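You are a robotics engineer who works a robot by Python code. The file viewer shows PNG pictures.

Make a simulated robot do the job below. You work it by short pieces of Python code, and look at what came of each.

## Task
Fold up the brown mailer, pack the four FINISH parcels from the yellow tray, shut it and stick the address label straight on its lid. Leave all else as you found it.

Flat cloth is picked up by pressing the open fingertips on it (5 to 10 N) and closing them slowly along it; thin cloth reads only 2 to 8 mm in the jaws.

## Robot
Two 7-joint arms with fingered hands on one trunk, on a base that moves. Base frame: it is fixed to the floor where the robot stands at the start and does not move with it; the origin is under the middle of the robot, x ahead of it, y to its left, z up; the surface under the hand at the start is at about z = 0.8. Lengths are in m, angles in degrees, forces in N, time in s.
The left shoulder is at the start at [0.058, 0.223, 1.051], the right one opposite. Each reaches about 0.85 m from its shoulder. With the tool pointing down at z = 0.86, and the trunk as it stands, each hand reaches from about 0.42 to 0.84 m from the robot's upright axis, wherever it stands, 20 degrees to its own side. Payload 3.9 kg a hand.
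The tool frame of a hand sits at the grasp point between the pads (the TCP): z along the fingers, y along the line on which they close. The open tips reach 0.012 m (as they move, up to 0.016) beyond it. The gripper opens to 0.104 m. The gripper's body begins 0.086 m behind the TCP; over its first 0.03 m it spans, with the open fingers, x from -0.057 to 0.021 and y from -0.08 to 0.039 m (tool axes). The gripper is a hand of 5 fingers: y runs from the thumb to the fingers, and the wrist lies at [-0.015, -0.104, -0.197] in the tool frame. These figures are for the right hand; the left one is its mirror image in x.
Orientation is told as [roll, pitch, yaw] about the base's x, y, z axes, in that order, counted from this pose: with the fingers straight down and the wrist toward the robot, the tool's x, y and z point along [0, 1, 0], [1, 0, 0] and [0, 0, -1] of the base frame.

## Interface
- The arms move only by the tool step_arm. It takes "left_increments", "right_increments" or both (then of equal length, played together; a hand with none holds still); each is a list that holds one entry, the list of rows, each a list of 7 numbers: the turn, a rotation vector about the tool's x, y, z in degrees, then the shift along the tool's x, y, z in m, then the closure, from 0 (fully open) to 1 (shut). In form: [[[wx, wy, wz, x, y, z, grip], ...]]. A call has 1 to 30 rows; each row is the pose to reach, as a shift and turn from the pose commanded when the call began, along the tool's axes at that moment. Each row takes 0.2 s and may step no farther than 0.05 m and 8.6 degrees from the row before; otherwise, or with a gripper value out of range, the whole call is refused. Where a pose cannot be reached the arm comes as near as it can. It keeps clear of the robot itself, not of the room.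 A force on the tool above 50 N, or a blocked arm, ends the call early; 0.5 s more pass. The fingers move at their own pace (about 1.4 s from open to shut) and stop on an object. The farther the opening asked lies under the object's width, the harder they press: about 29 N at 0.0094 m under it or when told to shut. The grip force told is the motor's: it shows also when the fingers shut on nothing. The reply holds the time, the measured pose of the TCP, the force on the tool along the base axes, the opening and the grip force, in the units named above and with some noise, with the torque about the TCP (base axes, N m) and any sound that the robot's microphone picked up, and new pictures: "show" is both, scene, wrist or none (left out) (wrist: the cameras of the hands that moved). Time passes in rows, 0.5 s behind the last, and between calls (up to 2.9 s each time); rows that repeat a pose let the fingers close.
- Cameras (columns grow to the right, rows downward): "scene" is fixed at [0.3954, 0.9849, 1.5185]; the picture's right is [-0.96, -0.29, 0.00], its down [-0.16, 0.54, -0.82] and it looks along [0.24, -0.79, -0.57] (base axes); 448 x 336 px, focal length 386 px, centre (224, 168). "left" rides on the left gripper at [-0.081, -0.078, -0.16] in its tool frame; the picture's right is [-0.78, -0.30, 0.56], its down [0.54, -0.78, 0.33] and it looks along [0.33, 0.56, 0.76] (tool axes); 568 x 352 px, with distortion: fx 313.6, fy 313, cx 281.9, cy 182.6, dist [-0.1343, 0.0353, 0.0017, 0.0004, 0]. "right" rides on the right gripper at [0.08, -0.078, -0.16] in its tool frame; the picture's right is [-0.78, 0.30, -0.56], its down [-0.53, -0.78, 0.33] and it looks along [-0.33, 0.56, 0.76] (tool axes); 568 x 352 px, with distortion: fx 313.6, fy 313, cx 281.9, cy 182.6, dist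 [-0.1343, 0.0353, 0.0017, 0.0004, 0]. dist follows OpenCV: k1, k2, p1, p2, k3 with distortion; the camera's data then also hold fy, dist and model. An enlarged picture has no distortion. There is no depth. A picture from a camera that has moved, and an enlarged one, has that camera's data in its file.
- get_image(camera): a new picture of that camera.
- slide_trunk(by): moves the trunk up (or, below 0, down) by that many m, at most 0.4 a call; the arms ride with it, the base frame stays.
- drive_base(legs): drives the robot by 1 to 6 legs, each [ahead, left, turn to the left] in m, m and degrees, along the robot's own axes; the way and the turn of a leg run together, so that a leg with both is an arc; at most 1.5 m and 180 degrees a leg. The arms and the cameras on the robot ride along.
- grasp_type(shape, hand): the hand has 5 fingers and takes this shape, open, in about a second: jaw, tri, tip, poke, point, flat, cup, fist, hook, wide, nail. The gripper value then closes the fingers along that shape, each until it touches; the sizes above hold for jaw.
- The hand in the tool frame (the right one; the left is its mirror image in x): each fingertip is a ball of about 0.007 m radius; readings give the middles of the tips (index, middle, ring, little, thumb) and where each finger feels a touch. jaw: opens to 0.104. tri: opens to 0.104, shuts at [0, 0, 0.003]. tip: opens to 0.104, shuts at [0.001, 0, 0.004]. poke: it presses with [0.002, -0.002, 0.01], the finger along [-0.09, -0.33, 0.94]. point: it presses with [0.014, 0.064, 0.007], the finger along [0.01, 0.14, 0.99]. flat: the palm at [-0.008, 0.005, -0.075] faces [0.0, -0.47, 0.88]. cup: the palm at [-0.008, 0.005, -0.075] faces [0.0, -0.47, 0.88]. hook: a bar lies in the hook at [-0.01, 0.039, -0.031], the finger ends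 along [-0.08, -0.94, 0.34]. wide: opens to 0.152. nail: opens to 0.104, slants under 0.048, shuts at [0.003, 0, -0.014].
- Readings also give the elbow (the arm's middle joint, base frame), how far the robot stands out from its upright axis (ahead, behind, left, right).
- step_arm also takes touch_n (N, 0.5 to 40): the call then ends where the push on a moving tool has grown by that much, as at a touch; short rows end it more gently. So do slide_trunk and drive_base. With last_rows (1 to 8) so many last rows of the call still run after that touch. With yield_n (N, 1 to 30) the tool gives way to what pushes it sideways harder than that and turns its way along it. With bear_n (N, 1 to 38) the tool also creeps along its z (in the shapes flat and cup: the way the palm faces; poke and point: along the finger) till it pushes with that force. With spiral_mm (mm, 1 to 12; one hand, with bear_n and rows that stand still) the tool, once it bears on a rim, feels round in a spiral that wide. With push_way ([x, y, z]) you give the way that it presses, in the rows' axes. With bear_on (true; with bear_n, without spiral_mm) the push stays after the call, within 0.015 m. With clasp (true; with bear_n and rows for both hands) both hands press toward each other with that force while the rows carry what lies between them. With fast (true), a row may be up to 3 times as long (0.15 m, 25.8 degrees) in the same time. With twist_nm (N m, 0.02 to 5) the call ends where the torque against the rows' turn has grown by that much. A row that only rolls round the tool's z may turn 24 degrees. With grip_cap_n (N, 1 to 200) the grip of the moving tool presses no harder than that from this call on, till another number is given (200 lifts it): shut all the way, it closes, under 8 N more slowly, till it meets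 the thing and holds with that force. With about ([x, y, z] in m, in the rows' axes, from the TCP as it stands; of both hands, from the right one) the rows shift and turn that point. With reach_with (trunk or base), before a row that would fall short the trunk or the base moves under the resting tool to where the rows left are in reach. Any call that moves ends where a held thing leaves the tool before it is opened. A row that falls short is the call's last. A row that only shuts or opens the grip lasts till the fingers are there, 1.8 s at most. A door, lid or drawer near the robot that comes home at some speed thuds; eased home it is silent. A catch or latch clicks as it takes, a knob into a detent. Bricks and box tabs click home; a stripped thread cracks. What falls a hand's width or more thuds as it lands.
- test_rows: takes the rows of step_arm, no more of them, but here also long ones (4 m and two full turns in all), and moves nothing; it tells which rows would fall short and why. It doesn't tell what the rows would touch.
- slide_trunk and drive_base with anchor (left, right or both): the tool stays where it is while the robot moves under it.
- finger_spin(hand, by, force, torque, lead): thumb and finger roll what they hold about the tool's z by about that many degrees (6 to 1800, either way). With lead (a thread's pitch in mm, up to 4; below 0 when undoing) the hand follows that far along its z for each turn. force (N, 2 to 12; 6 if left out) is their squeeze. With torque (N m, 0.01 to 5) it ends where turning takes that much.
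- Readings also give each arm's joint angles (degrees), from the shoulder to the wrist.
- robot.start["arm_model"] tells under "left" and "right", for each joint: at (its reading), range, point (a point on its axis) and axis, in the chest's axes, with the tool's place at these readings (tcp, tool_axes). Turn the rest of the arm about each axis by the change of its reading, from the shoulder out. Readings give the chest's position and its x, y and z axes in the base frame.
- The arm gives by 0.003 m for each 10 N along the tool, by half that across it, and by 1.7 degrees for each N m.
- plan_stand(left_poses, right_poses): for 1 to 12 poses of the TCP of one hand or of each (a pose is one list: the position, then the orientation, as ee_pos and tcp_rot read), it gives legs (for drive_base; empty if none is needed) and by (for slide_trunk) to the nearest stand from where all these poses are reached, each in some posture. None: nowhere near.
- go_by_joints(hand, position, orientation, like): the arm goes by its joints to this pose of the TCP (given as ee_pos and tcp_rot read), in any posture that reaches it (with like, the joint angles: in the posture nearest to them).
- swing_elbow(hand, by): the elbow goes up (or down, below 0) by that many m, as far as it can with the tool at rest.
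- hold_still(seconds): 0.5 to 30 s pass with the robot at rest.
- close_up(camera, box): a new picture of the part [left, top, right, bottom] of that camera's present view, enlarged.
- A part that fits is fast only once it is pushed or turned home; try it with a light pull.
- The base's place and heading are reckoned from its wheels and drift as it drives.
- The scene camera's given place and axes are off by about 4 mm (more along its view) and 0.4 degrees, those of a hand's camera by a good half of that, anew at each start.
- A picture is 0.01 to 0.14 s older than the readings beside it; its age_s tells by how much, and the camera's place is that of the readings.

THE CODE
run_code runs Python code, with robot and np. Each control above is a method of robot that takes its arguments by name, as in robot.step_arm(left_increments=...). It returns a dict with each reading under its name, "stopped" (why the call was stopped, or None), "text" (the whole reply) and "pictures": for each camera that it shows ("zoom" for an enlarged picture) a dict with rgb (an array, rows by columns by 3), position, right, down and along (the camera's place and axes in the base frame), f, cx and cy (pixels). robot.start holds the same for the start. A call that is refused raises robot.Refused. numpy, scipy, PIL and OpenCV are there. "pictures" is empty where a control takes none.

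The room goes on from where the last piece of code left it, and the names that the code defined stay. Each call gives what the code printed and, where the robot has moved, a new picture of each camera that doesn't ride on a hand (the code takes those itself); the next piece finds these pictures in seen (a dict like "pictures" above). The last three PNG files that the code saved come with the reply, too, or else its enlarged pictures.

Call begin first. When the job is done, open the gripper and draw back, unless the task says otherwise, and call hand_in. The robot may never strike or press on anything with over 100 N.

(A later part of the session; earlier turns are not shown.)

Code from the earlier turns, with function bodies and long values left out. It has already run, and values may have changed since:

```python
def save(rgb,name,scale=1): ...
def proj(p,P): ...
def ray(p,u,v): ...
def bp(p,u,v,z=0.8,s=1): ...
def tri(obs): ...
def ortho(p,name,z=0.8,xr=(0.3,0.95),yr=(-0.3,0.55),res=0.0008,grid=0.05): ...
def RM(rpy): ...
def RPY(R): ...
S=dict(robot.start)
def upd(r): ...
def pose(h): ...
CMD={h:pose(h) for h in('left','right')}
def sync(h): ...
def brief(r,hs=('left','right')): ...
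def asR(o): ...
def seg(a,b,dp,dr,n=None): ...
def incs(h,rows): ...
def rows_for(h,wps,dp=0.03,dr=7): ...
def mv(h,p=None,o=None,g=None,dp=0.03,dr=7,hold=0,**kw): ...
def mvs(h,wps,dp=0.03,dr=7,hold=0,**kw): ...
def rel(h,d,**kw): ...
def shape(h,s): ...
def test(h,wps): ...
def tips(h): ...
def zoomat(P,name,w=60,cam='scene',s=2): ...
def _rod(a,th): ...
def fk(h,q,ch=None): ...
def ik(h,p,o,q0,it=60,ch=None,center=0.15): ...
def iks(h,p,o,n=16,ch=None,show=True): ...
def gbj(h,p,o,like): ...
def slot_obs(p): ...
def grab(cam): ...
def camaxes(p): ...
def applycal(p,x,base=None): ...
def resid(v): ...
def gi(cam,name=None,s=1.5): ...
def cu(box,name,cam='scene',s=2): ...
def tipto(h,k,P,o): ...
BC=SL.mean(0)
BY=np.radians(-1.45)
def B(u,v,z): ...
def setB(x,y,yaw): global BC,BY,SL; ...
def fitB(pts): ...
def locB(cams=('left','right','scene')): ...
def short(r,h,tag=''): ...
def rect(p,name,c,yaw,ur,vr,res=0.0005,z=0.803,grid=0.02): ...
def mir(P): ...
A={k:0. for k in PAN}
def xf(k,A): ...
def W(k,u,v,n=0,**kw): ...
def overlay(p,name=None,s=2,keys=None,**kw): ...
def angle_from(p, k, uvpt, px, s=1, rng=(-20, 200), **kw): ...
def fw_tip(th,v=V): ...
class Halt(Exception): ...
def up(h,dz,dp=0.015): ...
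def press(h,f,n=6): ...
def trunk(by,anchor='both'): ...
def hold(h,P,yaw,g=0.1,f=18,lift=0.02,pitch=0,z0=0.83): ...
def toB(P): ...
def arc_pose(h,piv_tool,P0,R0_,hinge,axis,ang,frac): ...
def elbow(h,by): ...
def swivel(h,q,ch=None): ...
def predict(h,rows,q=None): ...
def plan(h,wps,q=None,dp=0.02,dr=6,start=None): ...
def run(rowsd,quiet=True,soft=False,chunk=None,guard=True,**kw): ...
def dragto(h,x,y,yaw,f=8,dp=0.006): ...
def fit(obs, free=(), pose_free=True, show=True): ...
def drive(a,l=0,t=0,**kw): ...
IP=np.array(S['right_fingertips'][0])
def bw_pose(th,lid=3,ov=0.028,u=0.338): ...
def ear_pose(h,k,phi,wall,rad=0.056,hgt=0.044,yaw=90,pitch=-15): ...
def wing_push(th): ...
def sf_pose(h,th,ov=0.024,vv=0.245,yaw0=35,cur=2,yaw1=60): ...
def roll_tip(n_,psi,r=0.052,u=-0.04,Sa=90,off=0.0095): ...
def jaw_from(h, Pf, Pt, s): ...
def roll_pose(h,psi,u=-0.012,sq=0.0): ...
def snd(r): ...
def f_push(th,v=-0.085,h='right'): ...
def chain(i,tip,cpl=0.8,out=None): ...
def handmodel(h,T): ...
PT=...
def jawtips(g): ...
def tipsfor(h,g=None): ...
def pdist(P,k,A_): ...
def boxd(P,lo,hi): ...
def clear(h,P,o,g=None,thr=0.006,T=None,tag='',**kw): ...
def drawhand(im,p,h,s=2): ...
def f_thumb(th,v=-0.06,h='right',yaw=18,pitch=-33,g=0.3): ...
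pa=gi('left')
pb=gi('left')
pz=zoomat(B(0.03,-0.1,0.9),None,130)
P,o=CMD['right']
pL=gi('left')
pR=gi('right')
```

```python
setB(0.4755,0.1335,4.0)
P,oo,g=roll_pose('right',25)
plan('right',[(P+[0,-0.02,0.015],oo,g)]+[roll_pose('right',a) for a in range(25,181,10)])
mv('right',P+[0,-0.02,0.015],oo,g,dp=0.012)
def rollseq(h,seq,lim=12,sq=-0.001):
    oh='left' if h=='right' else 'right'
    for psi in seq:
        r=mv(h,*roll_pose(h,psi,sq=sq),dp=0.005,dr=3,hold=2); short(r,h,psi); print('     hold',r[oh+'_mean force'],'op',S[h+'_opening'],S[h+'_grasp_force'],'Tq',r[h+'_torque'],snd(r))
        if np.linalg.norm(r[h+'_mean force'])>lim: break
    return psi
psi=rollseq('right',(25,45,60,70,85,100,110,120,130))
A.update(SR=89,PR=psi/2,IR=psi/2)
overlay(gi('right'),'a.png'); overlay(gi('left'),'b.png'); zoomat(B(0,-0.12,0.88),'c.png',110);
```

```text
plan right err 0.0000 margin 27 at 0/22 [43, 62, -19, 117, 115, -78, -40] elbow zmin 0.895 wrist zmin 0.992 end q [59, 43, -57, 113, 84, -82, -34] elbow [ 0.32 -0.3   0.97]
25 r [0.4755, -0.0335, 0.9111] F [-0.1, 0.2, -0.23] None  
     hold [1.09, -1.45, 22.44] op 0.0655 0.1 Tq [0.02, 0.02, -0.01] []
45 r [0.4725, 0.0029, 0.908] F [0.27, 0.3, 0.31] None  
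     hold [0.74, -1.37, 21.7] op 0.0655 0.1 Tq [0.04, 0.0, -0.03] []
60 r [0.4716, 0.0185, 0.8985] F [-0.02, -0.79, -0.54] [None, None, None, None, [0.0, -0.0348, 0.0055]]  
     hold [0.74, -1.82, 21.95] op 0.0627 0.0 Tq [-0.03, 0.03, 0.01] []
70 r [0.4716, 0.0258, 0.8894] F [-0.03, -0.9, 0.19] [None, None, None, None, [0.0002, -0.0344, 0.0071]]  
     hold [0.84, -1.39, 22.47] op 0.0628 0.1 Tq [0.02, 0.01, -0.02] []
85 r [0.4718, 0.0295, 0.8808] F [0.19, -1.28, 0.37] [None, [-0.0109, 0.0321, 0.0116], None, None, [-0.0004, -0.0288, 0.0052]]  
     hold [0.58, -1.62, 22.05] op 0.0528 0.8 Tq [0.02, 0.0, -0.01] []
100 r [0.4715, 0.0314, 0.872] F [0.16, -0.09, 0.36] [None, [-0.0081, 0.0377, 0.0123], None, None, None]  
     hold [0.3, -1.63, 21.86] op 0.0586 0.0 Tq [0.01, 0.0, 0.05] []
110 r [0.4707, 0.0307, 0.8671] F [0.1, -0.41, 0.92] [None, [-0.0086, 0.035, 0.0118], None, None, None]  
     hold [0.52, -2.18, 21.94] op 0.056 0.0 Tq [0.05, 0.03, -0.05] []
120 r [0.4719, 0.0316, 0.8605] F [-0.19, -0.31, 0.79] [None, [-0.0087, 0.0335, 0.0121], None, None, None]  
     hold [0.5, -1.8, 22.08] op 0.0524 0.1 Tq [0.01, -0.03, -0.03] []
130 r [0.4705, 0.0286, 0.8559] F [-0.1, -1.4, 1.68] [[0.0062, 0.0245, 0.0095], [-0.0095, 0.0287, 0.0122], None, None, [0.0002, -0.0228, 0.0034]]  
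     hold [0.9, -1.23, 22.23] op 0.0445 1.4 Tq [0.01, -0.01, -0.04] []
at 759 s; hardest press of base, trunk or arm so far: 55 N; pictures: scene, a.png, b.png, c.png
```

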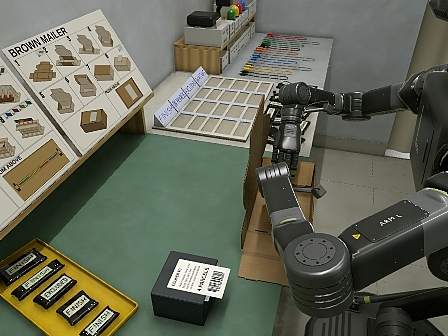

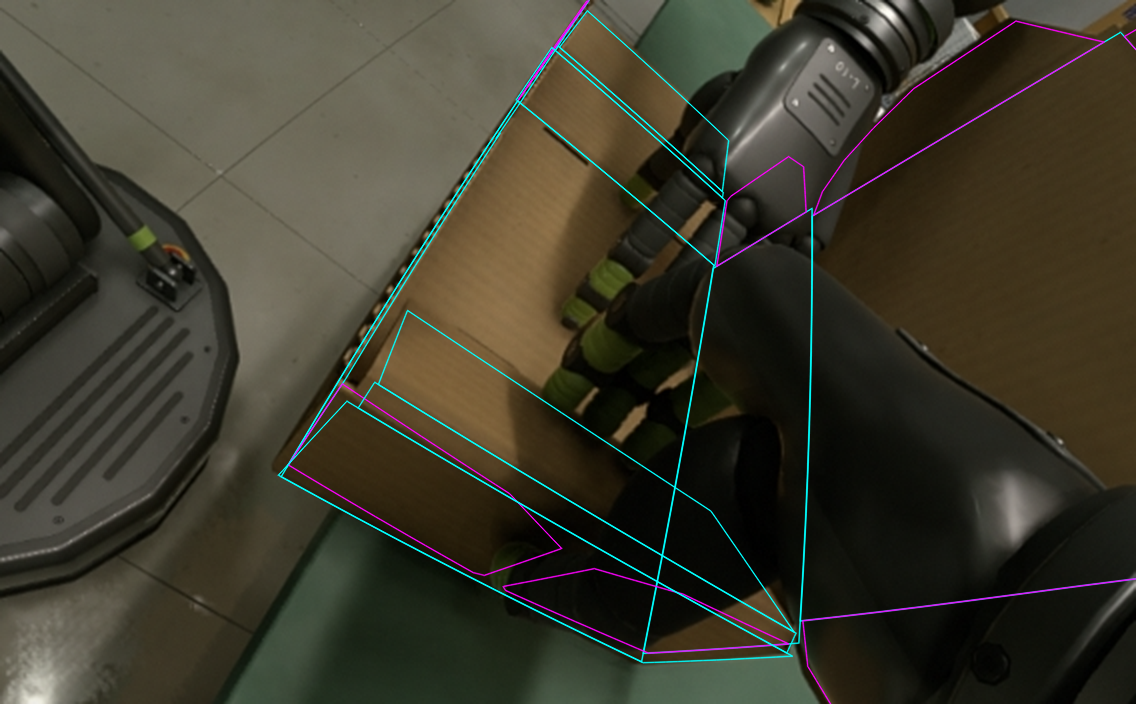

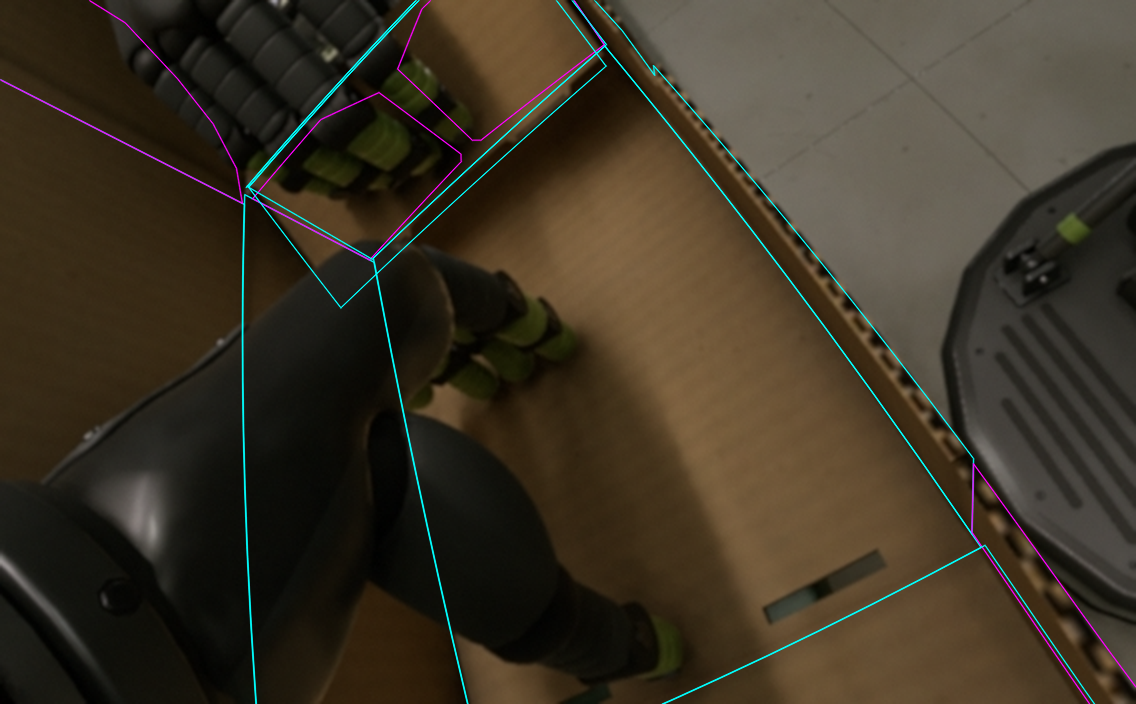

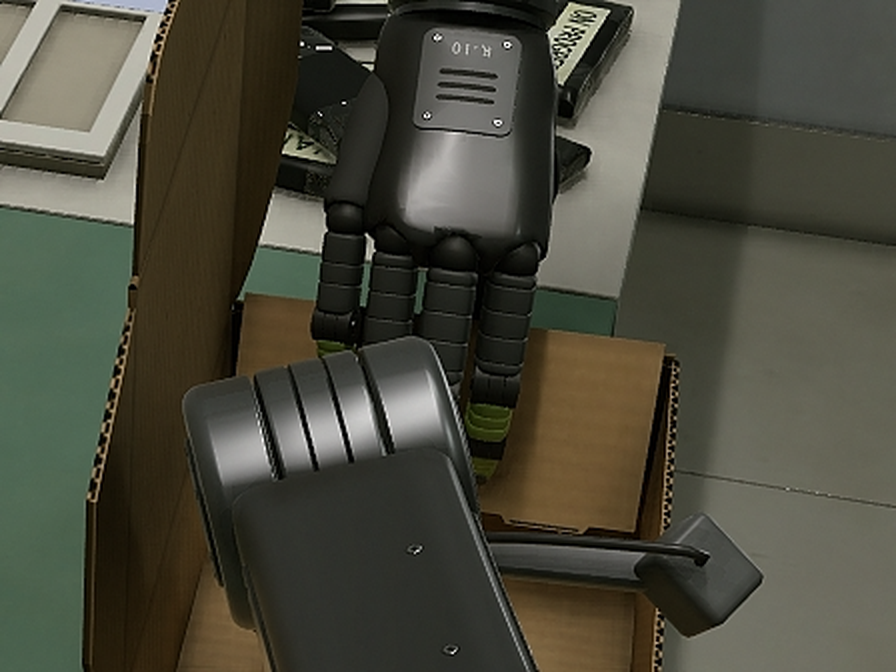

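```python
psi=rollseq('right',(140,150,158,165,172,178),lim=12,sq=0.0)
A.update(SR=89,PR=psi/2,IR=psi/2)
overlay(gi('right'),'a.png'); zoomat(B(0.0,-0.11,0.83),'b.png',260,'left'); zoomat(B(0,-0.12,0.86),'c.png',90);
```

```text
140 r [0.4728, 0.0275, 0.8494] F [-0.23, -1.55, 1.83] [[0.0061, 0.0228, 0.0077], None, None, None, [-0.0006, -0.0209, 0.0031]]  
     hold [0.41, -1.48, 21.89] op 0.0385 1.0 Tq [0.0, 0.01, -0.01] []
150 r [0.4714, 0.0238, 0.8443] F [0.31, -1.99, 1.26] [[0.0059, 0.0187, 0.0074], [-0.0114, 0.0193, 0.0067], None, None, [-0.0003, -0.0168, 0.0023]]  
     hold [0.29, -1.2, 22.22] op 0.0333 1.8 Tq [0.03, 0.02, -0.01] []
158 r [0.472, 0.021, 0.8414] F [-0.14, -4.17, 2.88] [[0.0059, 0.0161, 0.0063], None, [-0.0279, 0.0145, 0.0034], None, [0.0001, -0.0149, 0.0015]]  
     hold [0.64, -0.79, 22.32] op 0.0308 2.5 Tq [0.02, 0.01, 0.02] []
165 r [0.4717, 0.0165, 0.8386] F [0.74, -8.24, 3.99] [[0.0058, 0.0124, 0.0049], None, None, None, [-0.0007, -0.0103, 0.0007]]  
     hold [0.55, -0.55, 21.88] op 0.0246 3.6 Tq [0.0, 0.0, -0.02] []
172 r [0.4715, 0.0137, 0.8376] F [0.71, -7.34, 3.99] [[0.0062, 0.0105, 0.0036], [-0.0108, 0.01, 0.004], [-0.0279, 0.0086, 0.001], None, [0.0, -0.0077, 0.0017]]  
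     hold [0.05, -0.73, 22.27] op 0.0205 11.5 Tq [-0.03, 0.0, 0.02] []
178 r [0.4729, 0.0129, 0.8369] F [0.41, -6.33, 6.87] [[0.0058, 0.0087, 0.0045], [-0.0103, 0.0092, 0.0044], [-0.0268, 0.0076, 0.0011], None, [0.0001, -0.0061, 0.0008]]  
     hold [0.8, -1.33, 21.69] op 0.0184 14.3 Tq [-0.03, -0.05, 0.01] []
at 766 s; hardest press of base, trunk or arm so far: 55 N; pictures: scene, a.png, b.png, c.png
```

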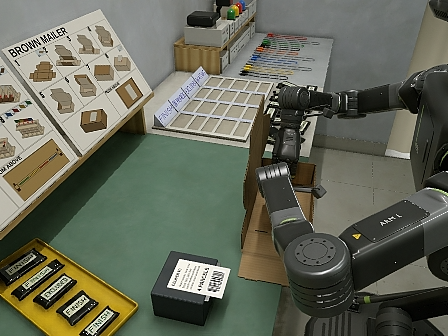

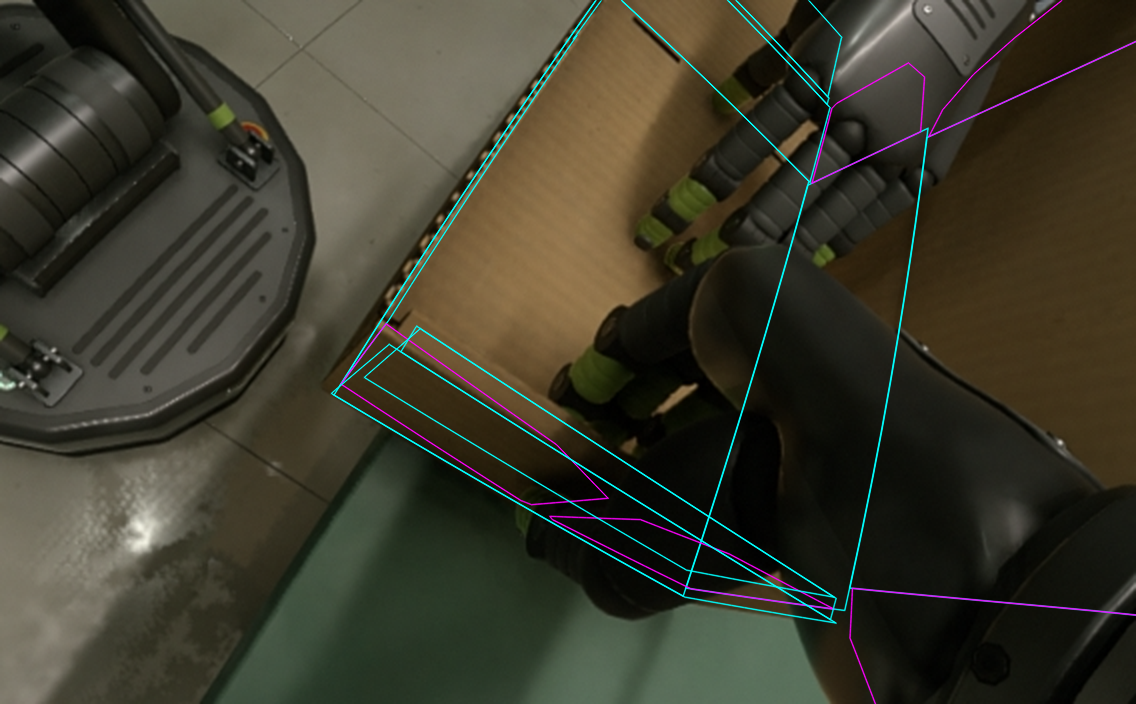

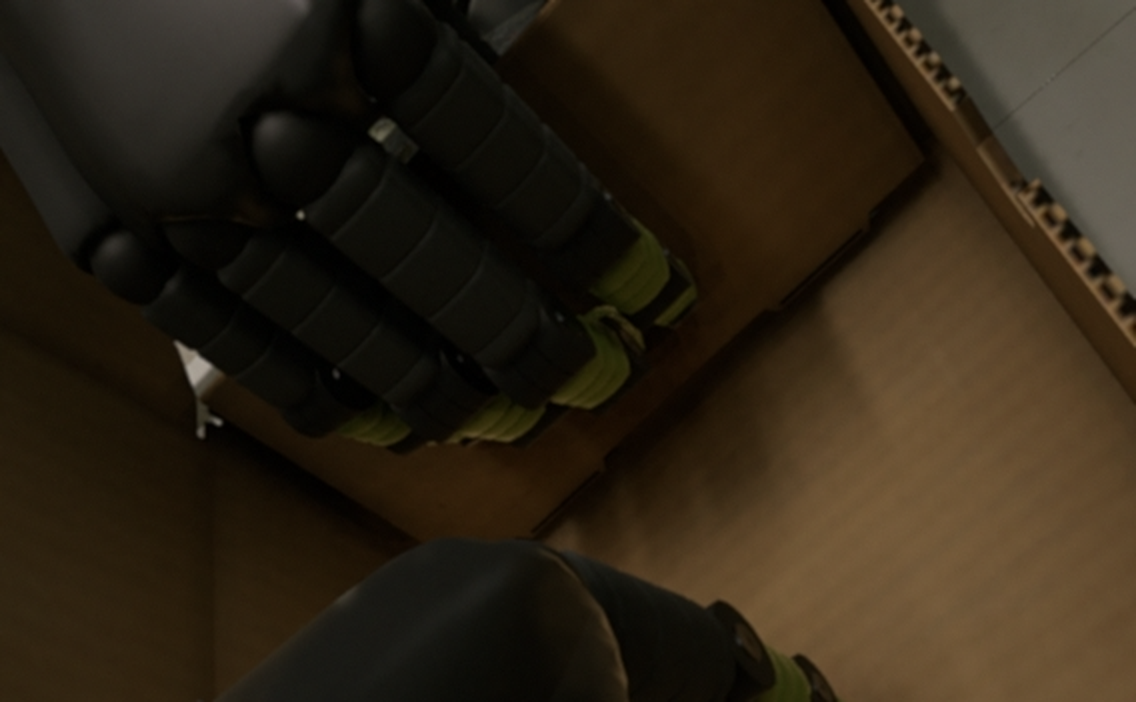

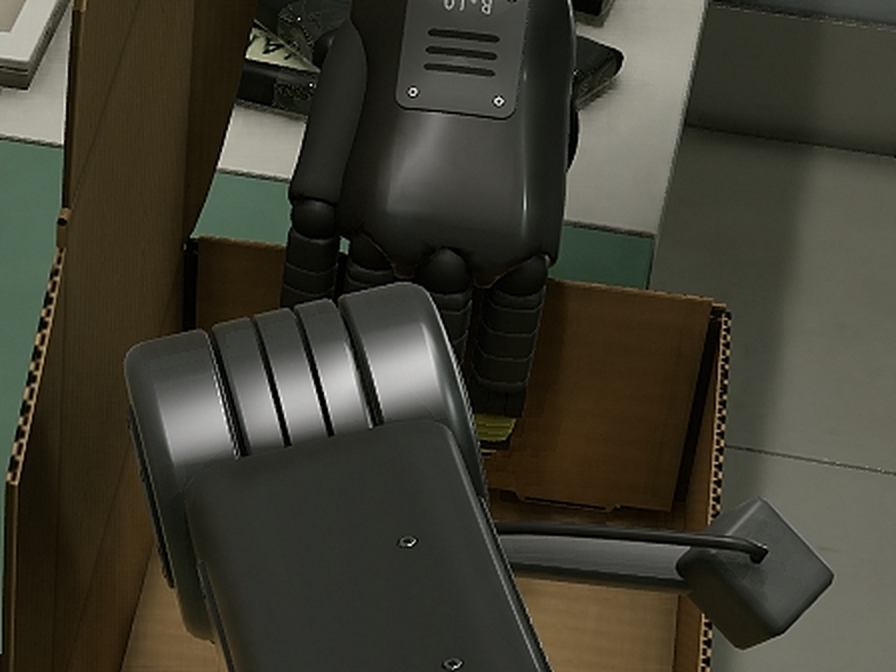

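```python
for g,dv,dz in ((0.88,-0.001,0.002),(0.93,-0.001,0.001),(1.0,0,0)):
    r=mv('right',CMD['right'][0]+B(0,dv,dz)-B(0,0,0),g=g,hold=4); short(r,'right',g); print('   op',S['right_opening'],S['right_grasp_force'],snd(r))
print(r['text'])
zoomat(B(0.0,-0.11,0.83),'b.png',260,'left'); zoomat(B(0,-0.12,0.86),'c.png',90);
```

```text
0.88 r [0.4724, 0.0132, 0.8366] F [0.78, -3.7, 2.91] [[0.0059, 0.0089, 0.0041], [-0.0111, 0.008, 0.0039], [-0.0268, 0.0066, 0.0005], None, [-0.0003, -0.0058, -0.0001]]  
   op 0.0164 12.5 []
0.93 r [0.4718, 0.0119, 0.8357] F [0.67, -3.22, 0.57] [[0.006, 0.0076, 0.0044], [-0.0104, 0.0082, 0.0033], [-0.0269, 0.0072, 0.0008], None, [-0.0003, -0.0047, 0.0014]]  
   op 0.0148 23.6 []
1.0 r [0.4718, 0.0119, 0.8357] F [0.72, -3.16, 0.58] [[0.0054, 0.0088, 0.0034], [-0.0105, 0.0081, 0.0027], [-0.0272, 0.0075, 0.0012], None, [0.0002, -0.0056, 0.0011]]  
   op 0.0146 24.9 []
clock: 769.6
left_ee_pos: [0.4749, 0.1896, 0.8134]
left_tcp_rot: [0.7, -0.6, -87.8]
left_wrist_force: [-0.5, -1.2, 21.7]
left_mean force: [0.33, -1.41, 22.13]
left_still pressing with: 22
left_torque: [-0.12, -0.03, 0.11]
left_opening: 0.0888
left_grasp_force: 0.7
left_shape: jaw
left_fingertips: [[-0.006, 0.0515, 0.0042], [0.0121, 0.0545, 0.0029], [0.0267, 0.0529, -0.0006], [0.0434, 0.0527, -0.0173], [-0.0008, -0.0545, 0.0025]]
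left_touch: [[-0.0056, 0.0525, 0.0098], [0.0073, 0.0558, 0.0104], -, -, [-0.0044, -0.0597, 0.0087]]
left_joint angles: [81.9, 43.4, -93.2, 113.0, 89.3, -46.6, -22.8]
left_elbow: [0.3682, 0.5776, 1.0533]
right_ee_pos: [0.4718, 0.0119, 0.8357]
right_tcp_rot: [-0.1, 9.4, 94.1]
right_wrist_force: [1.1, -3.8, 0.1]
right_mean force: [0.72, -3.16, 0.58]
right_torque: [0.0, 0.04, 0.04]
right_opening: 0.0146
right_grasp_force: 24.9
right_shape: jaw
right_fingertips: [[0.0061, 0.0117, 0.003], [-0.0112, 0.0129, 0.0022], [-0.0269, 0.0113, 0.0005], [-0.0429, 0.0141, -0.012], [-0.0001, -0.0085, 0.0007]]
right_touch: [[0.0054, 0.0088, 0.0034], [-0.0105, 0.0081, 0.0027], [-0.0272, 0.0075, 0.0012], -, [0.0002, -0.0056, 0.0011]]
right_joint angles: [52.6, 40.7, -47.8, 113.7, 81.0, -88.8, -35.3]
right_elbow: [0.3198, -0.2857, 0.9494]
right joints allow a turn about the tool's z of: [100.0, -160.0]
trunk travel left (down, up): [-0.231, 0.16]
robot x, y, heading: [0.0864, 0.1402, -0.3]
stands out: [0.46, 0.403, 0.497, 0.504]
chest position: [0.0811, 0.1407, 1.1165]
chest axes: [[0.9957, -0.0064, -0.0922], [0.0066, 1.0, 0.001], [0.0922, -0.0016, 0.9957]]
hardest press of base, trunk or arm so far: 55 N
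stops so far: 1
at 770 s; hardest press of base, trunk or arm so far: 55 N; pictures: scene, b.png, c.png
```

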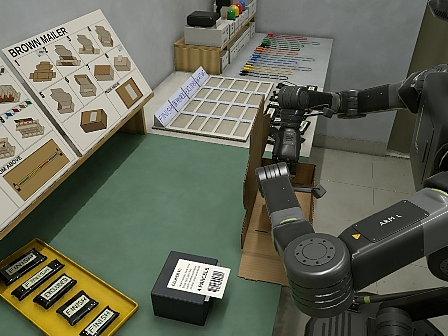

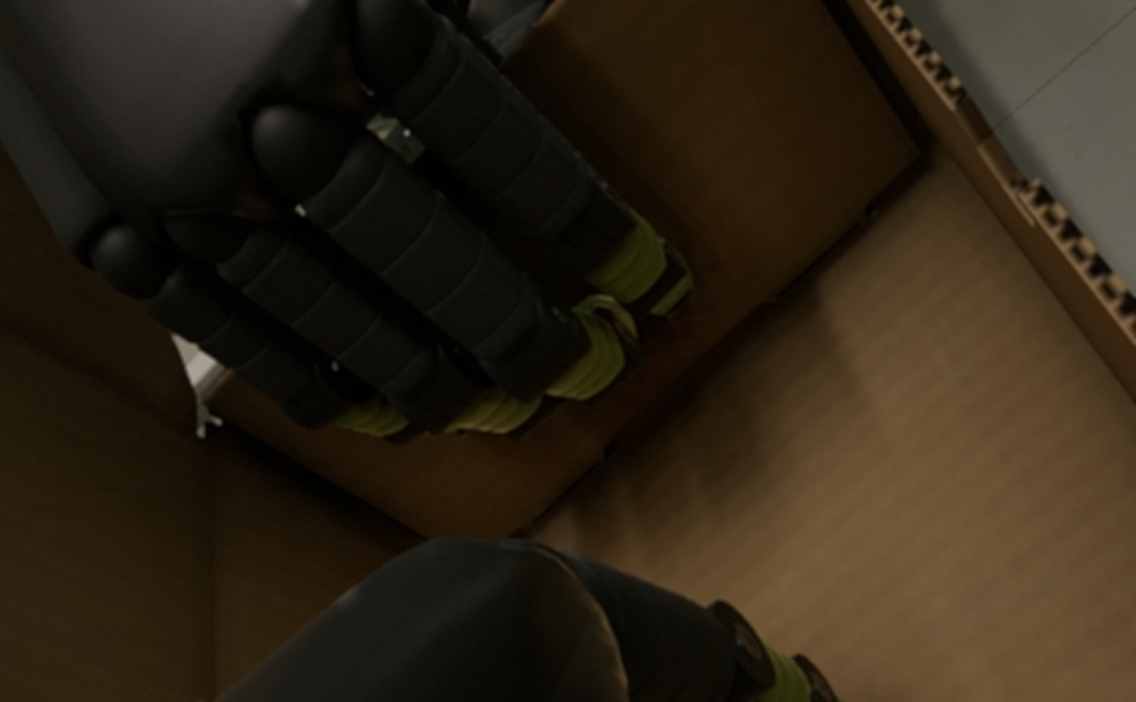

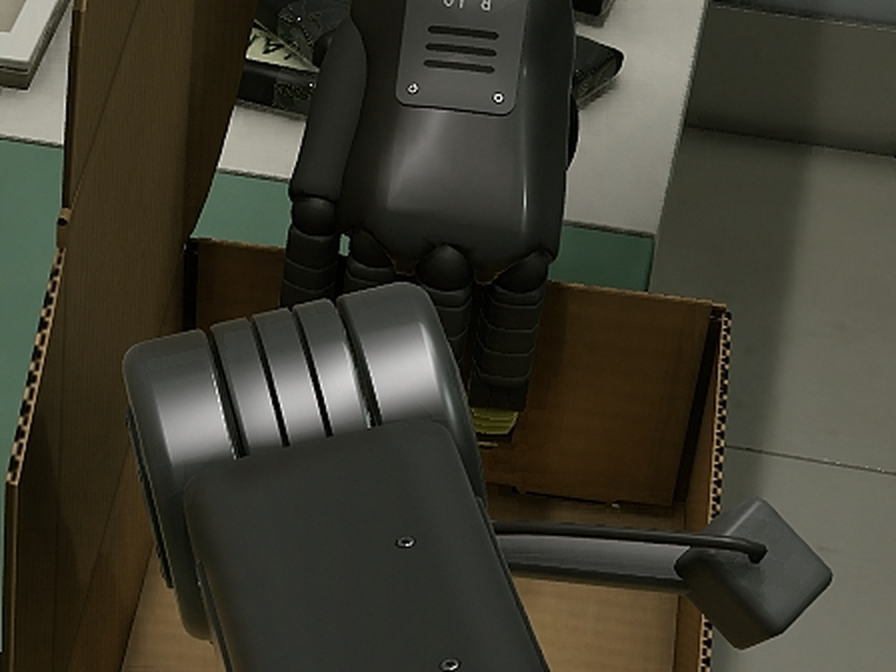

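```python
def bright(p,name,gam=0.55,s=2):
    im=(255*(p['rgb']/255.)**gam).astype(np.uint8); save(im,name,s); q=dict(p); q['rgb']=im; return q
p1=bright(zoomat(B(-0.05,-0.115,0.835),None,50),'a.png')
p2=bright(zoomat(B(-0.05,-0.11,0.806),None,100,'left'),'b.png')
p3=bright(zoomat(B(-0.07,-0.12,0.872),None,110,'right'),'c.png')
```

```text
at 770 s; hardest press of base, trunk or arm so far: 55 N; pictures: a.png, b.png, c.png
```

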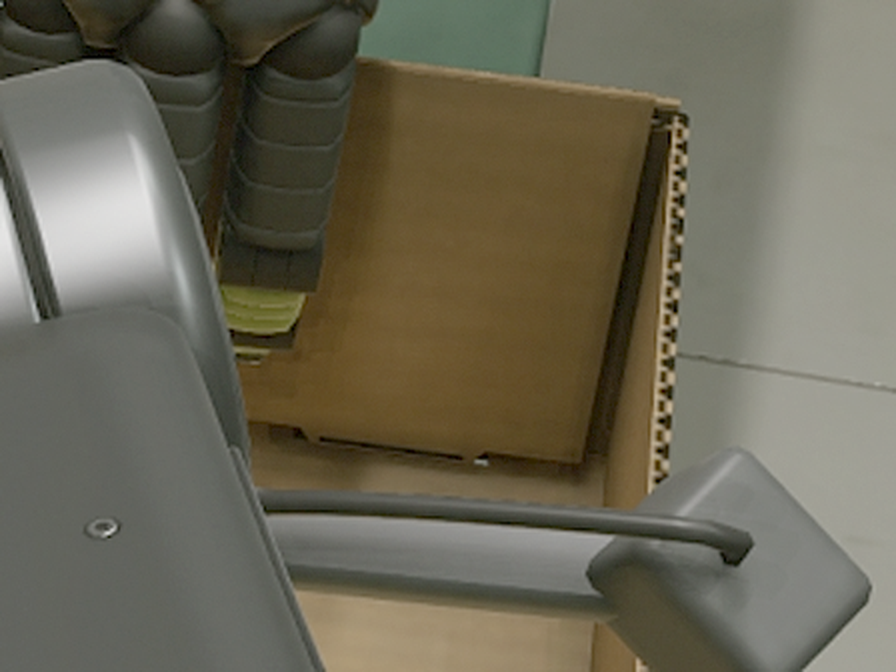

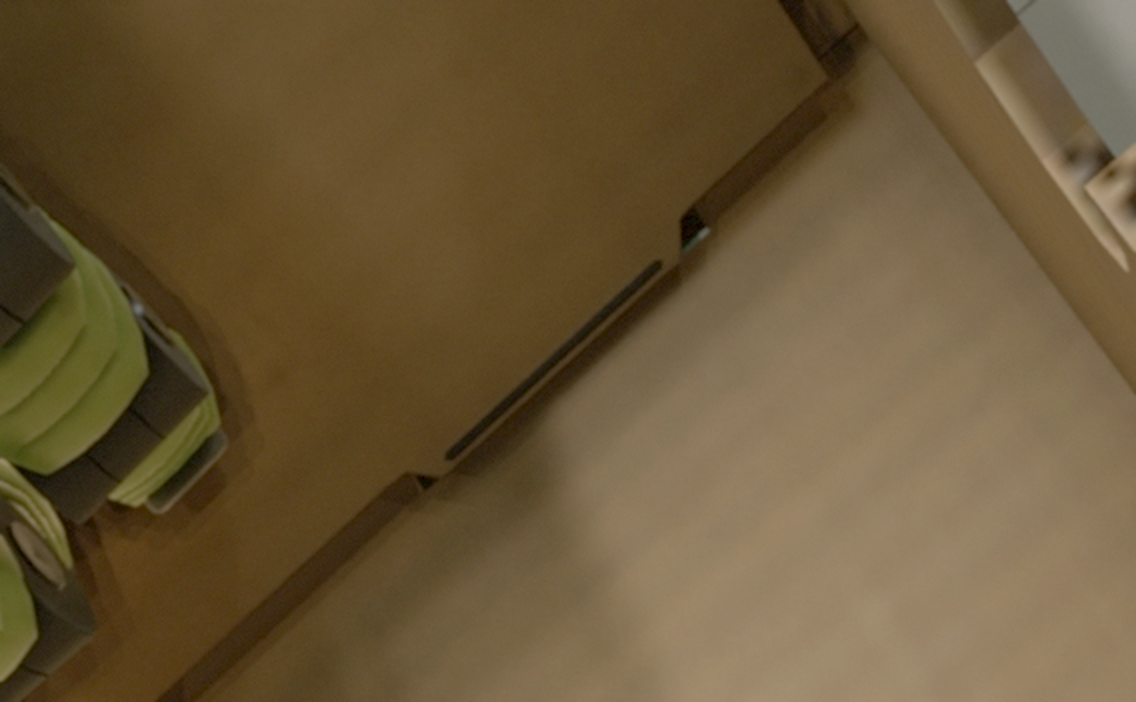

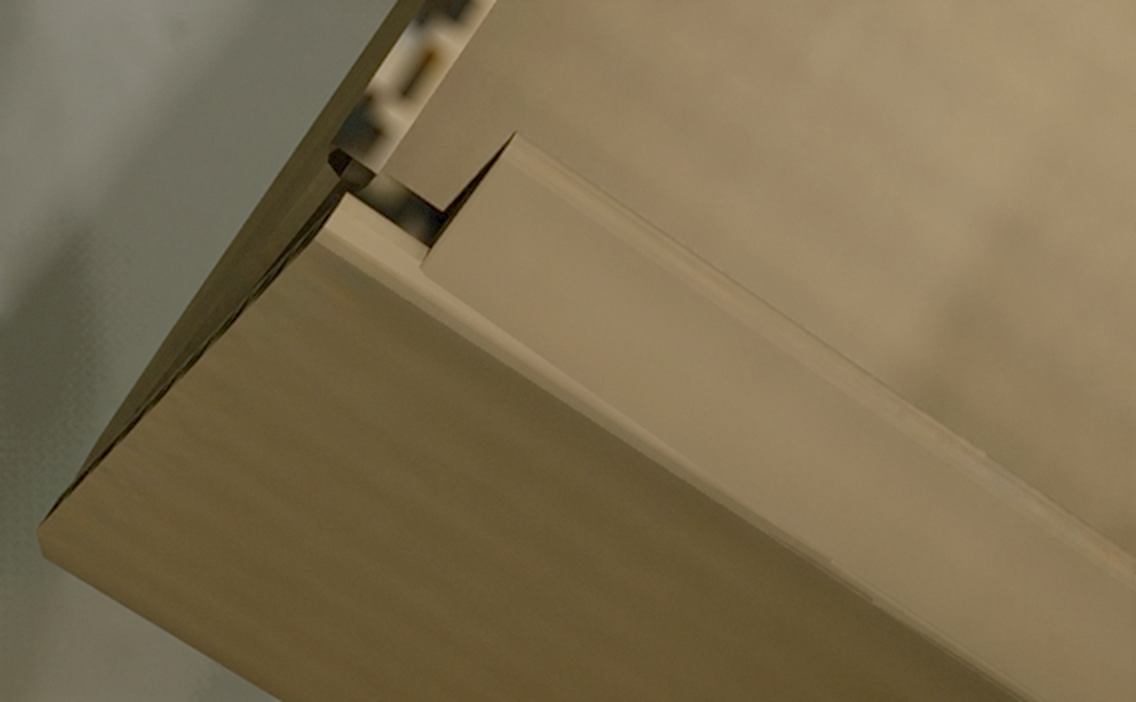

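```python
P0,R0c=CMD['right']
for pit,dz in ((13,-0.001),(17,-0.002),(21,-0.002)):
    r=mv('right',P0+[0,0,dz],[0,pit,94],dr=1.5,hold=3); short(r,'right',pit); print('   op',S['right_opening'],S['right_grasp_force'],r['right_torque'],snd(r))
p2=bright(zoomat(B(-0.05,-0.11,0.806),None,100,'left'),'b.png')
```

```text
13 r [0.4719, 0.0121, 0.8355] F [0.02, -3.21, 1.89] [[0.0059, 0.0085, 0.0034], [-0.0113, 0.0073, 0.003], [-0.0266, 0.0064, 0.0008], None, [0.0001, -0.0056, -0.0002]]  
   op 0.0146 24.9 [0.04, 0.04, 0.03] []
17 r [0.4723, 0.0126, 0.8354] F [-0.66, -4.0, 3.76] [[0.0065, 0.007, 0.0039], [-0.0121, 0.0068, 0.005], [-0.0266, 0.0067, 0.0017], None, [0.0003, -0.006, -0.0005]]  
   op 0.0147 25.3 [0.1, 0.02, 0.06] []
21 r [0.4723, 0.0124, 0.835] F [-0.92, -5.02, 3.1] [[0.0055, 0.007, 0.0048], [-0.0118, 0.0071, 0.0058], [-0.027, 0.0051, 0.0008], None, [0.0002, -0.0049, 0.0004]]  
   op 0.0147 25.0 [0.26, 0.05, 0.06] []
at 774 s; hardest press of base, trunk or arm so far: 55 N; pictures: scene, b.png
```

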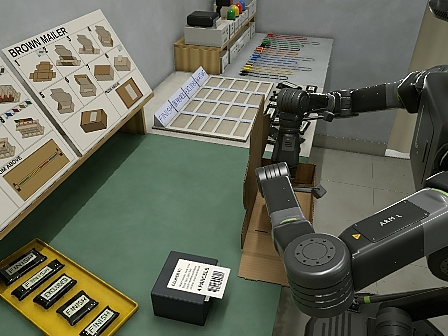

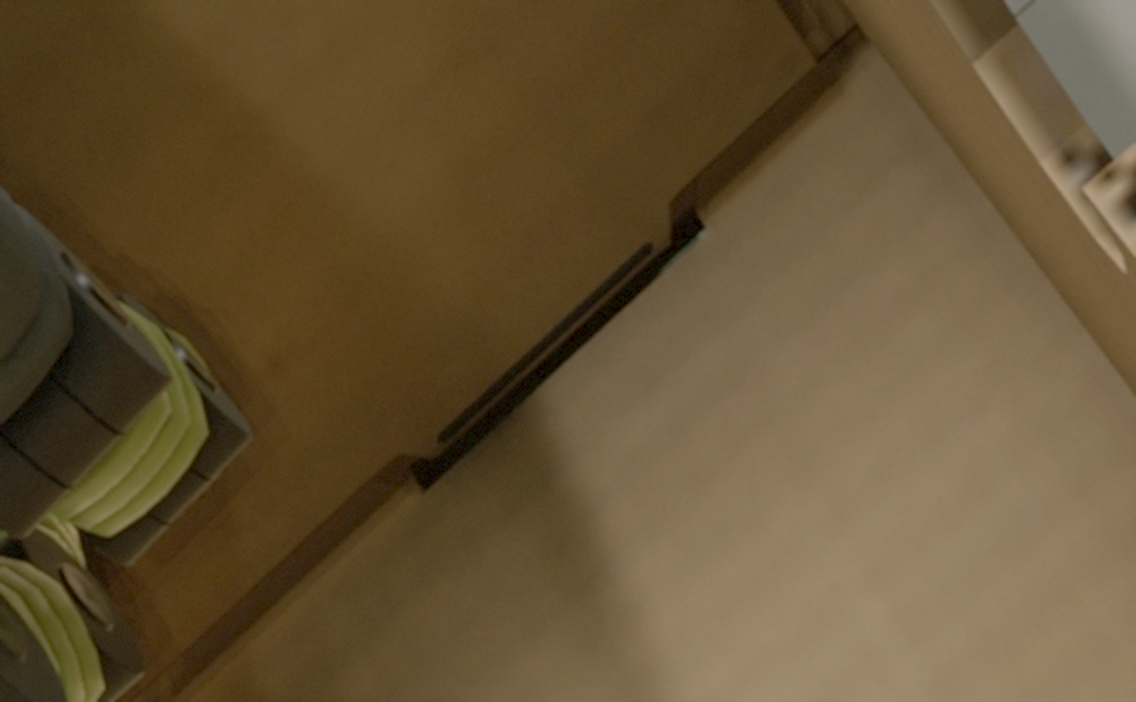

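```python
p1=bright(zoomat(B(-0.05,-0.115,0.835),None,50),'a.png')
p3=bright(zoomat(B(-0.07,-0.12,0.872),None,110,'right'),'c.png')
p4=bright(zoomat(B(0.05,-0.115,0.84),None,200,'left'),'b.png')
# slot's inner corners and the wall's lower corner in the last left zoom
for px in ((703,228),(426,490)): print('slot',toB(bp(p2,*px,0.803,2)))
def onplane_v(p,px,v,s=2):
    d=ray(p,(px[0]+.5)/s-.5,(px[1]+.5)/s-.5); n=B(0,1,0)-B(0,0,0); t=((B(0,v,0)-p['position'])@n)/(d@n); return toB(p['position']+t*d)
for v in (-0.113,-0.115): print(v,'wall corner',onplane_v(p2,(819,61),v),'tab root',onplane_v(p2,(668,202),v),'tab tip',onplane_v(p2,(672,243),v))
```

```text
slot [-0.0614 -0.1145  0.803 ]
slot [-0.0295 -0.1142  0.803 ]
-0.113 wall corner [-0.0767 -0.113   0.808 ] tab root [-0.0606 -0.113   0.8081] tab tip [-0.0588 -0.113   0.805 ]
-0.115 wall corner [-0.0767 -0.115   0.8067] tab root [-0.0605 -0.115   0.8068] tab tip [-0.0587 -0.115   0.8037]
at 774 s; hardest press of base, trunk or arm so far: 55 N; pictures: a.png, c.png, b.png
```

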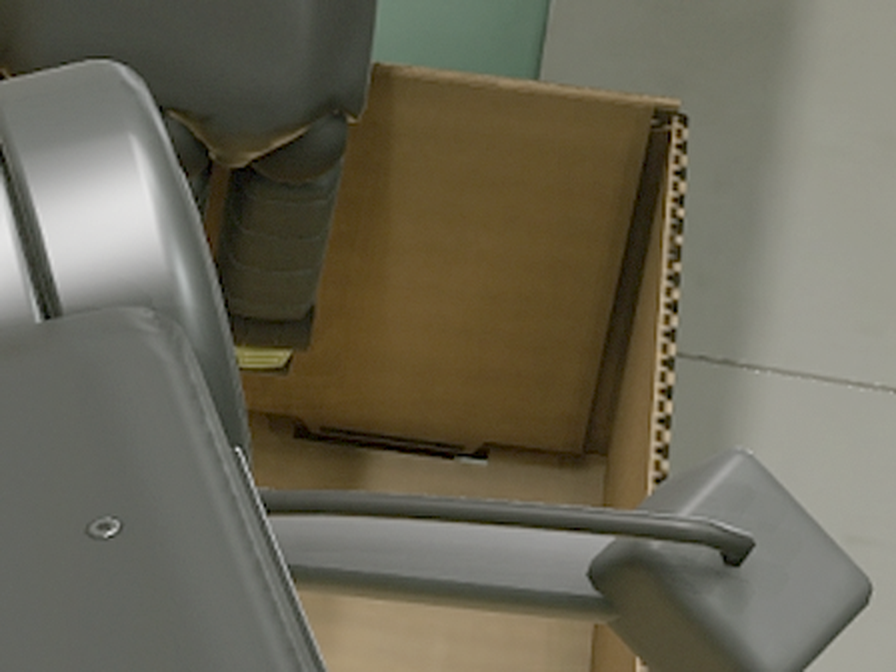

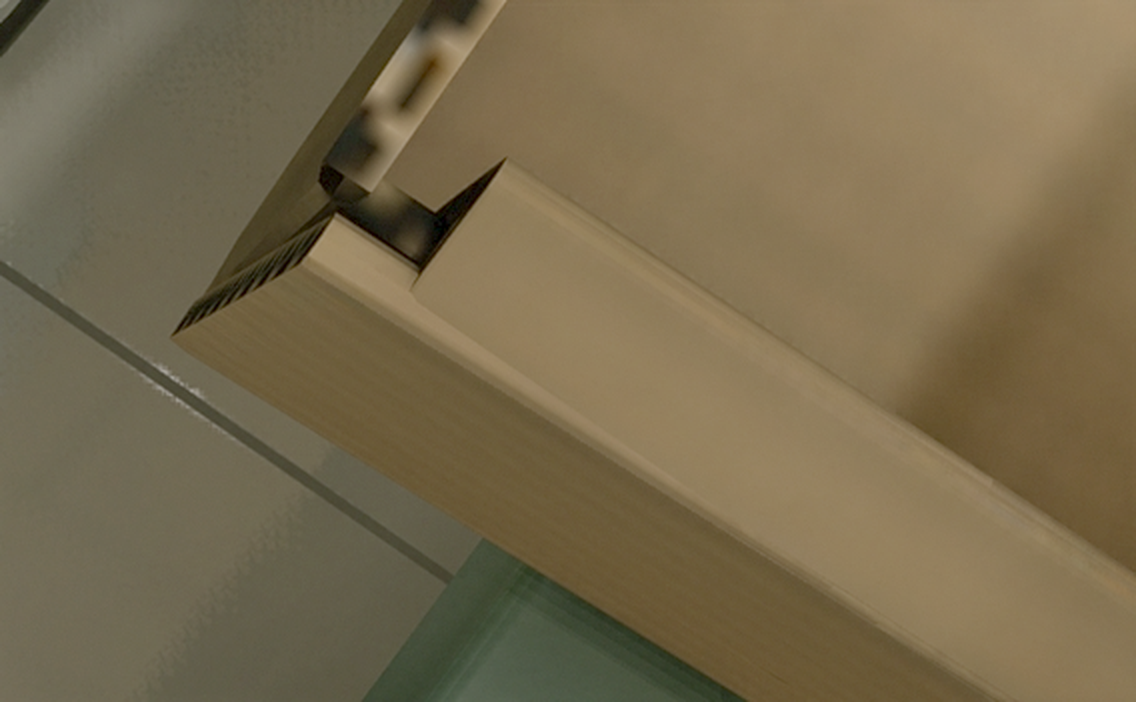

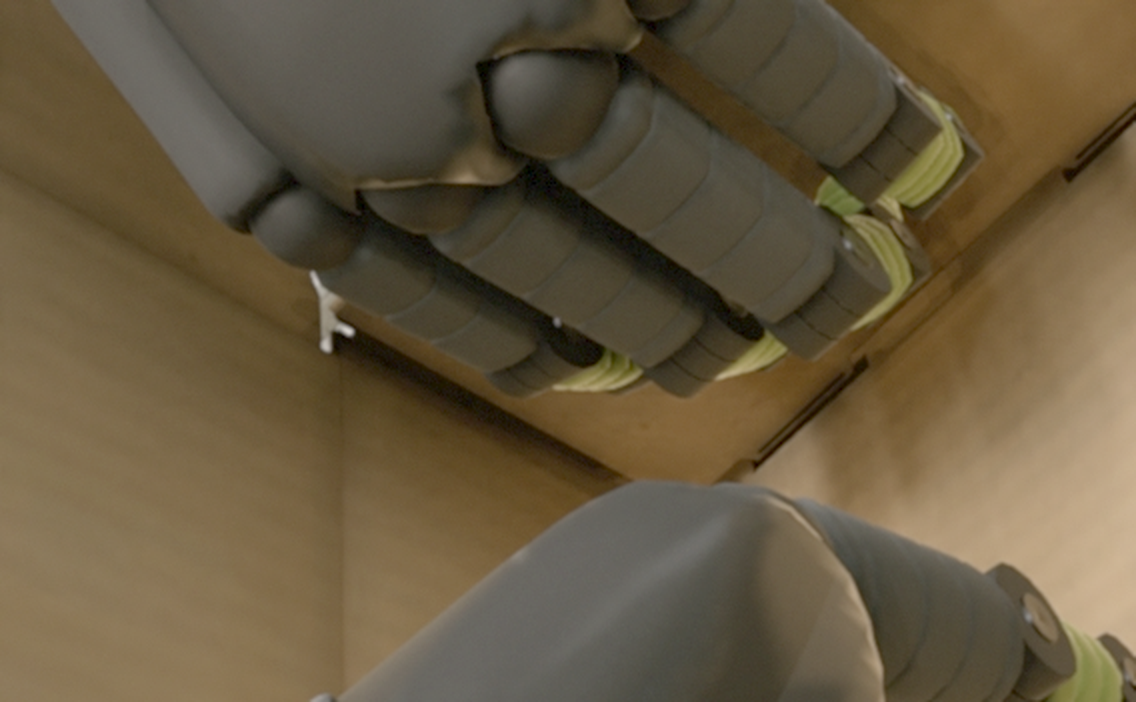

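```python
LOG=[]
def upd(r):
    for k,v in r.items():
        if k!='pictures': S[k]=v
    known=('clock','left_','right_','trunk travel','robot x','stands out','chest ','left joints','right joints','hardest','stops so far','stopped in row')
    for l in r['text'].split('\n'):
        if l and not l.startswith(known): LOG.append((r['clock'],l)); print('   >>',r['clock'],l)
    return r
for g in (0.86,0.82,0.78,0.72):
    r=mv('right',g=g,hold=3,soft=True); short(r,'right',g); print('   op',S['right_opening'],S['right_grasp_force'])
p2=bright(zoomat(B(-0.05,-0.11,0.806),None,100,'left'),'b.png')
```

```text
0.86 r [0.4722, 0.0127, 0.8352] F [-0.75, -0.71, 1.39] [[0.0056, 0.009, 0.0064], None, None, None, [-0.0005, -0.0047, -0.0005]]  
   op 0.0166 9.6
0.82 r [0.4721, 0.0121, 0.8352] F [0.1, 0.41, 0.39] [[0.005, 0.0111, 0.0057], [-0.0105, 0.0101, 0.006], None, None, [0.0002, -0.0049, -0.0013]]  
   op 0.0181 0.1
0.78 r [0.4723, 0.0121, 0.8355] F [0.28, 1.43, -0.43] [[0.006, 0.0121, 0.0061], [-0.01, 0.0122, 0.0051], None, None, None]  
   op 0.0223 0.0
0.72 r [0.4721, 0.0121, 0.8355] F [-0.13, 0.98, 0.36] [[0.0065, 0.0166, 0.0067], [-0.0111, 0.0157, 0.0072], None, None, None]  
   op 0.0305 0.0
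at 780 s; hardest press of base, trunk or arm so far: 55 N; pictures: scene, b.png
```

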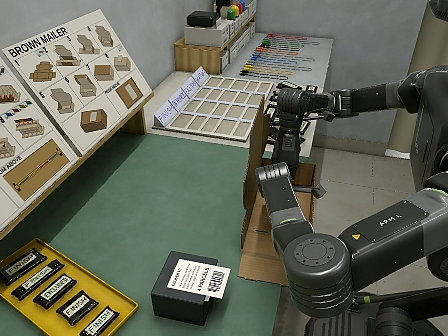

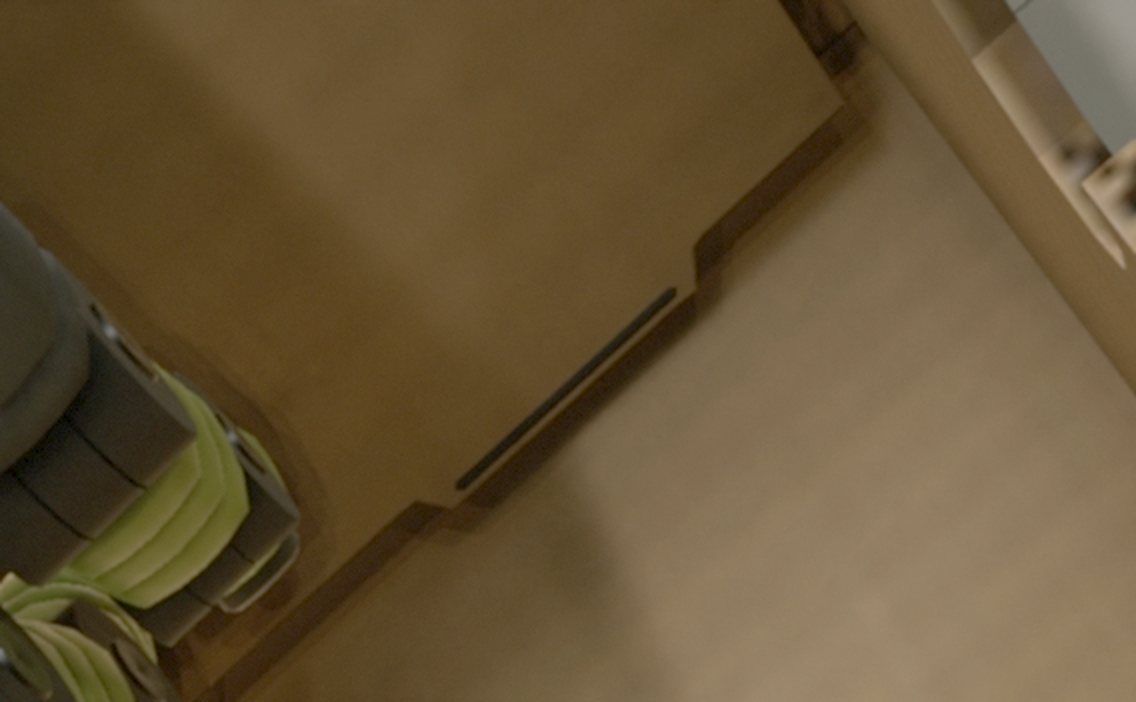

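```python
A.update(SR=90,PR=90,IR=90)
mv('right',B(0.0,-0.1215,0.834),[0,-3,94],0.72,dp=0.004,dr=3)
r=mv('right',g=1.0,hold=4,grip_cap_n=14); short(r,'right'); print(S['right_opening'])
IPL=IP*[-1,1,1]; PTL=PT*[-1,1,1]
for u,yaw,pit in ((-0.055,-45,-10),(-0.055,-60,-15),(-0.06,-35,-5),(-0.06,-60,-25)):
    oo=[0,pit,yaw]; P=tipto('left',IPL,B(u,-0.117,0.886),oo); clear('left',P,oo,T=PTL,thr=0.02,tag=(u,yaw,pit))
    plan('left',[(CMD['left'][0]+[0,0,0.12],),(P+[0,0.02,0.06],oo),(P,oo)])
```

```text
r [0.4845, 0.0075, 0.8335] F [-0.03, -1.53, 0.27] [[0.006, 0.0104, 0.0028], [-0.0112, 0.0093, 0.0022], [-0.0273, 0.01, 0.0001], None, [-0.0001, -0.0009, 0.002]]  
0.0154
(-0.055, -45, -10) idx2-PR 2, idx2-IR 4, idx2-SR 5, idx2-eFR 7
plan left err 0.0000 margin 3 at 13/18 [86, 23, -83, 141, 42, -83, 72] elbow zmin 1.031 wrist zmin 1.029 end q [80, 20, -93, 137, 29, -80, 74] elbow [0.43 0.45 1.03]
(-0.055, -60, -15) idx2-PR 2, idx2-IR 4, idx2-SR 5, idx2-eFR 7
plan left err 0.0000 margin 5 at 11/16 [78, 34, -79, 139, 45, -63, 48] elbow zmin 0.987 wrist zmin 1.029 end q [69, 31, -84, 134, 32, -61, 47] elbow [0.38 0.51 0.99]
(-0.06, -35, -5) idx2-PR 2, idx2-IR 4, idx2-SR 5, idx2-eFR 7, idx2-F 16
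plan left err 0.0000 margin 5 at 13/19 [92, 20, -85, 139, 51, -86, 78] elbow zmin 1.060 wrist zmin 1.029 end q [93, 10, -99, 135, 39, -87, 94] elbow [0.45 0.4  1.1 ]
(-0.06, -60, -25) idx2-PR 2, idx2-IR 4, idx2-SR 5, idx2-eFR 7, mid1-F 7, mid2-F 7, thb2-F 13, thb1-F 16, idx2-F 16
plan left err 0.0000 margin 2 at 12/17 [64, 37, -76, 142, 29, -57, 46] elbow zmin 0.932 wrist zmin 0.992 end q [54, 34, -79, 136, 18, -53, 43] elbow [0.34 0.53 0.93]
at 786 s; hardest press of base, trunk or arm so far: 55 N; pictures: scene
```

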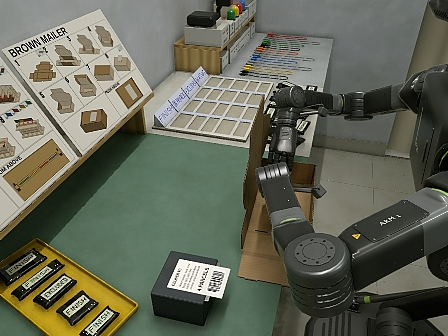

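```python
def shiftB(h,fn):
    p0=pose(h)[0]; r=fn(); d=pose(h)[0]-p0; setB(BC[0]+d[0],BC[1]+d[1],np.degrees(BY)); print('B shifted',d.round(4)); return r
shiftB('left',lambda:drive(-0.06,anchor='both'))
up('left',0.12)
shape('left','point'); print(S['left_fingertips'])
IPL=np.array(S['left_fingertips'][0])
oo=[0,-12,-55]; P=tipto('left',IPL,B(-0.047,-0.117,0.888),oo); clear('left',P,oo,thr=0.02)
mvs('left',[(P+[0,0.02,0.06],oo),(P+[0,0,0.01],oo)],dp=0.015,hold=2)
r=mv('left',P+[0,0,-0.012],oo,dp=0.003,touch_n=2.5); short(r,'left'); print(toB(tips('left')[0]))
zoomat(B(-0.04,-0.117,0.88),'a.png',200,'right'); zoomat(B(-0.04,-0.117,0.85),'b.png',250,'left');
```

```text
drive None [0.0227, 0.144, -0.4] [0.323, 0.5536, 1.0466] [0.2637, -0.2687, 0.9408]
B shifted [ 0.0009 -0.0008 -0.0015]
[[-0.0142, 0.0645, -0.0018], [0.0097, -0.0077, -0.052], [0.025, -0.0102, -0.0593], [0.0374, -0.0112, -0.0623], [-0.0191, 0.0327, -0.0272]]
 idx2-PR 4, idx2-IR 5, idx2-SR 6, idx2-eFR 8, idx1-other 18, idx2-other 18
 l [0.4109, 0.076, 0.872] F [1.0, -0.4, 1.7] [[-0.0134, 0.0627, 0.0051], None, None, None, None] stopped in row 3 (left hand): the force on the tool changed by as much as was asked; the commanded pose now lies on the row's line, as far along as the tool got 
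[-0.0497 -0.1122  0.8844]
at 798 s; hardest press of base, trunk or arm so far: 55 N; pictures: scene, a.png, b.png
```

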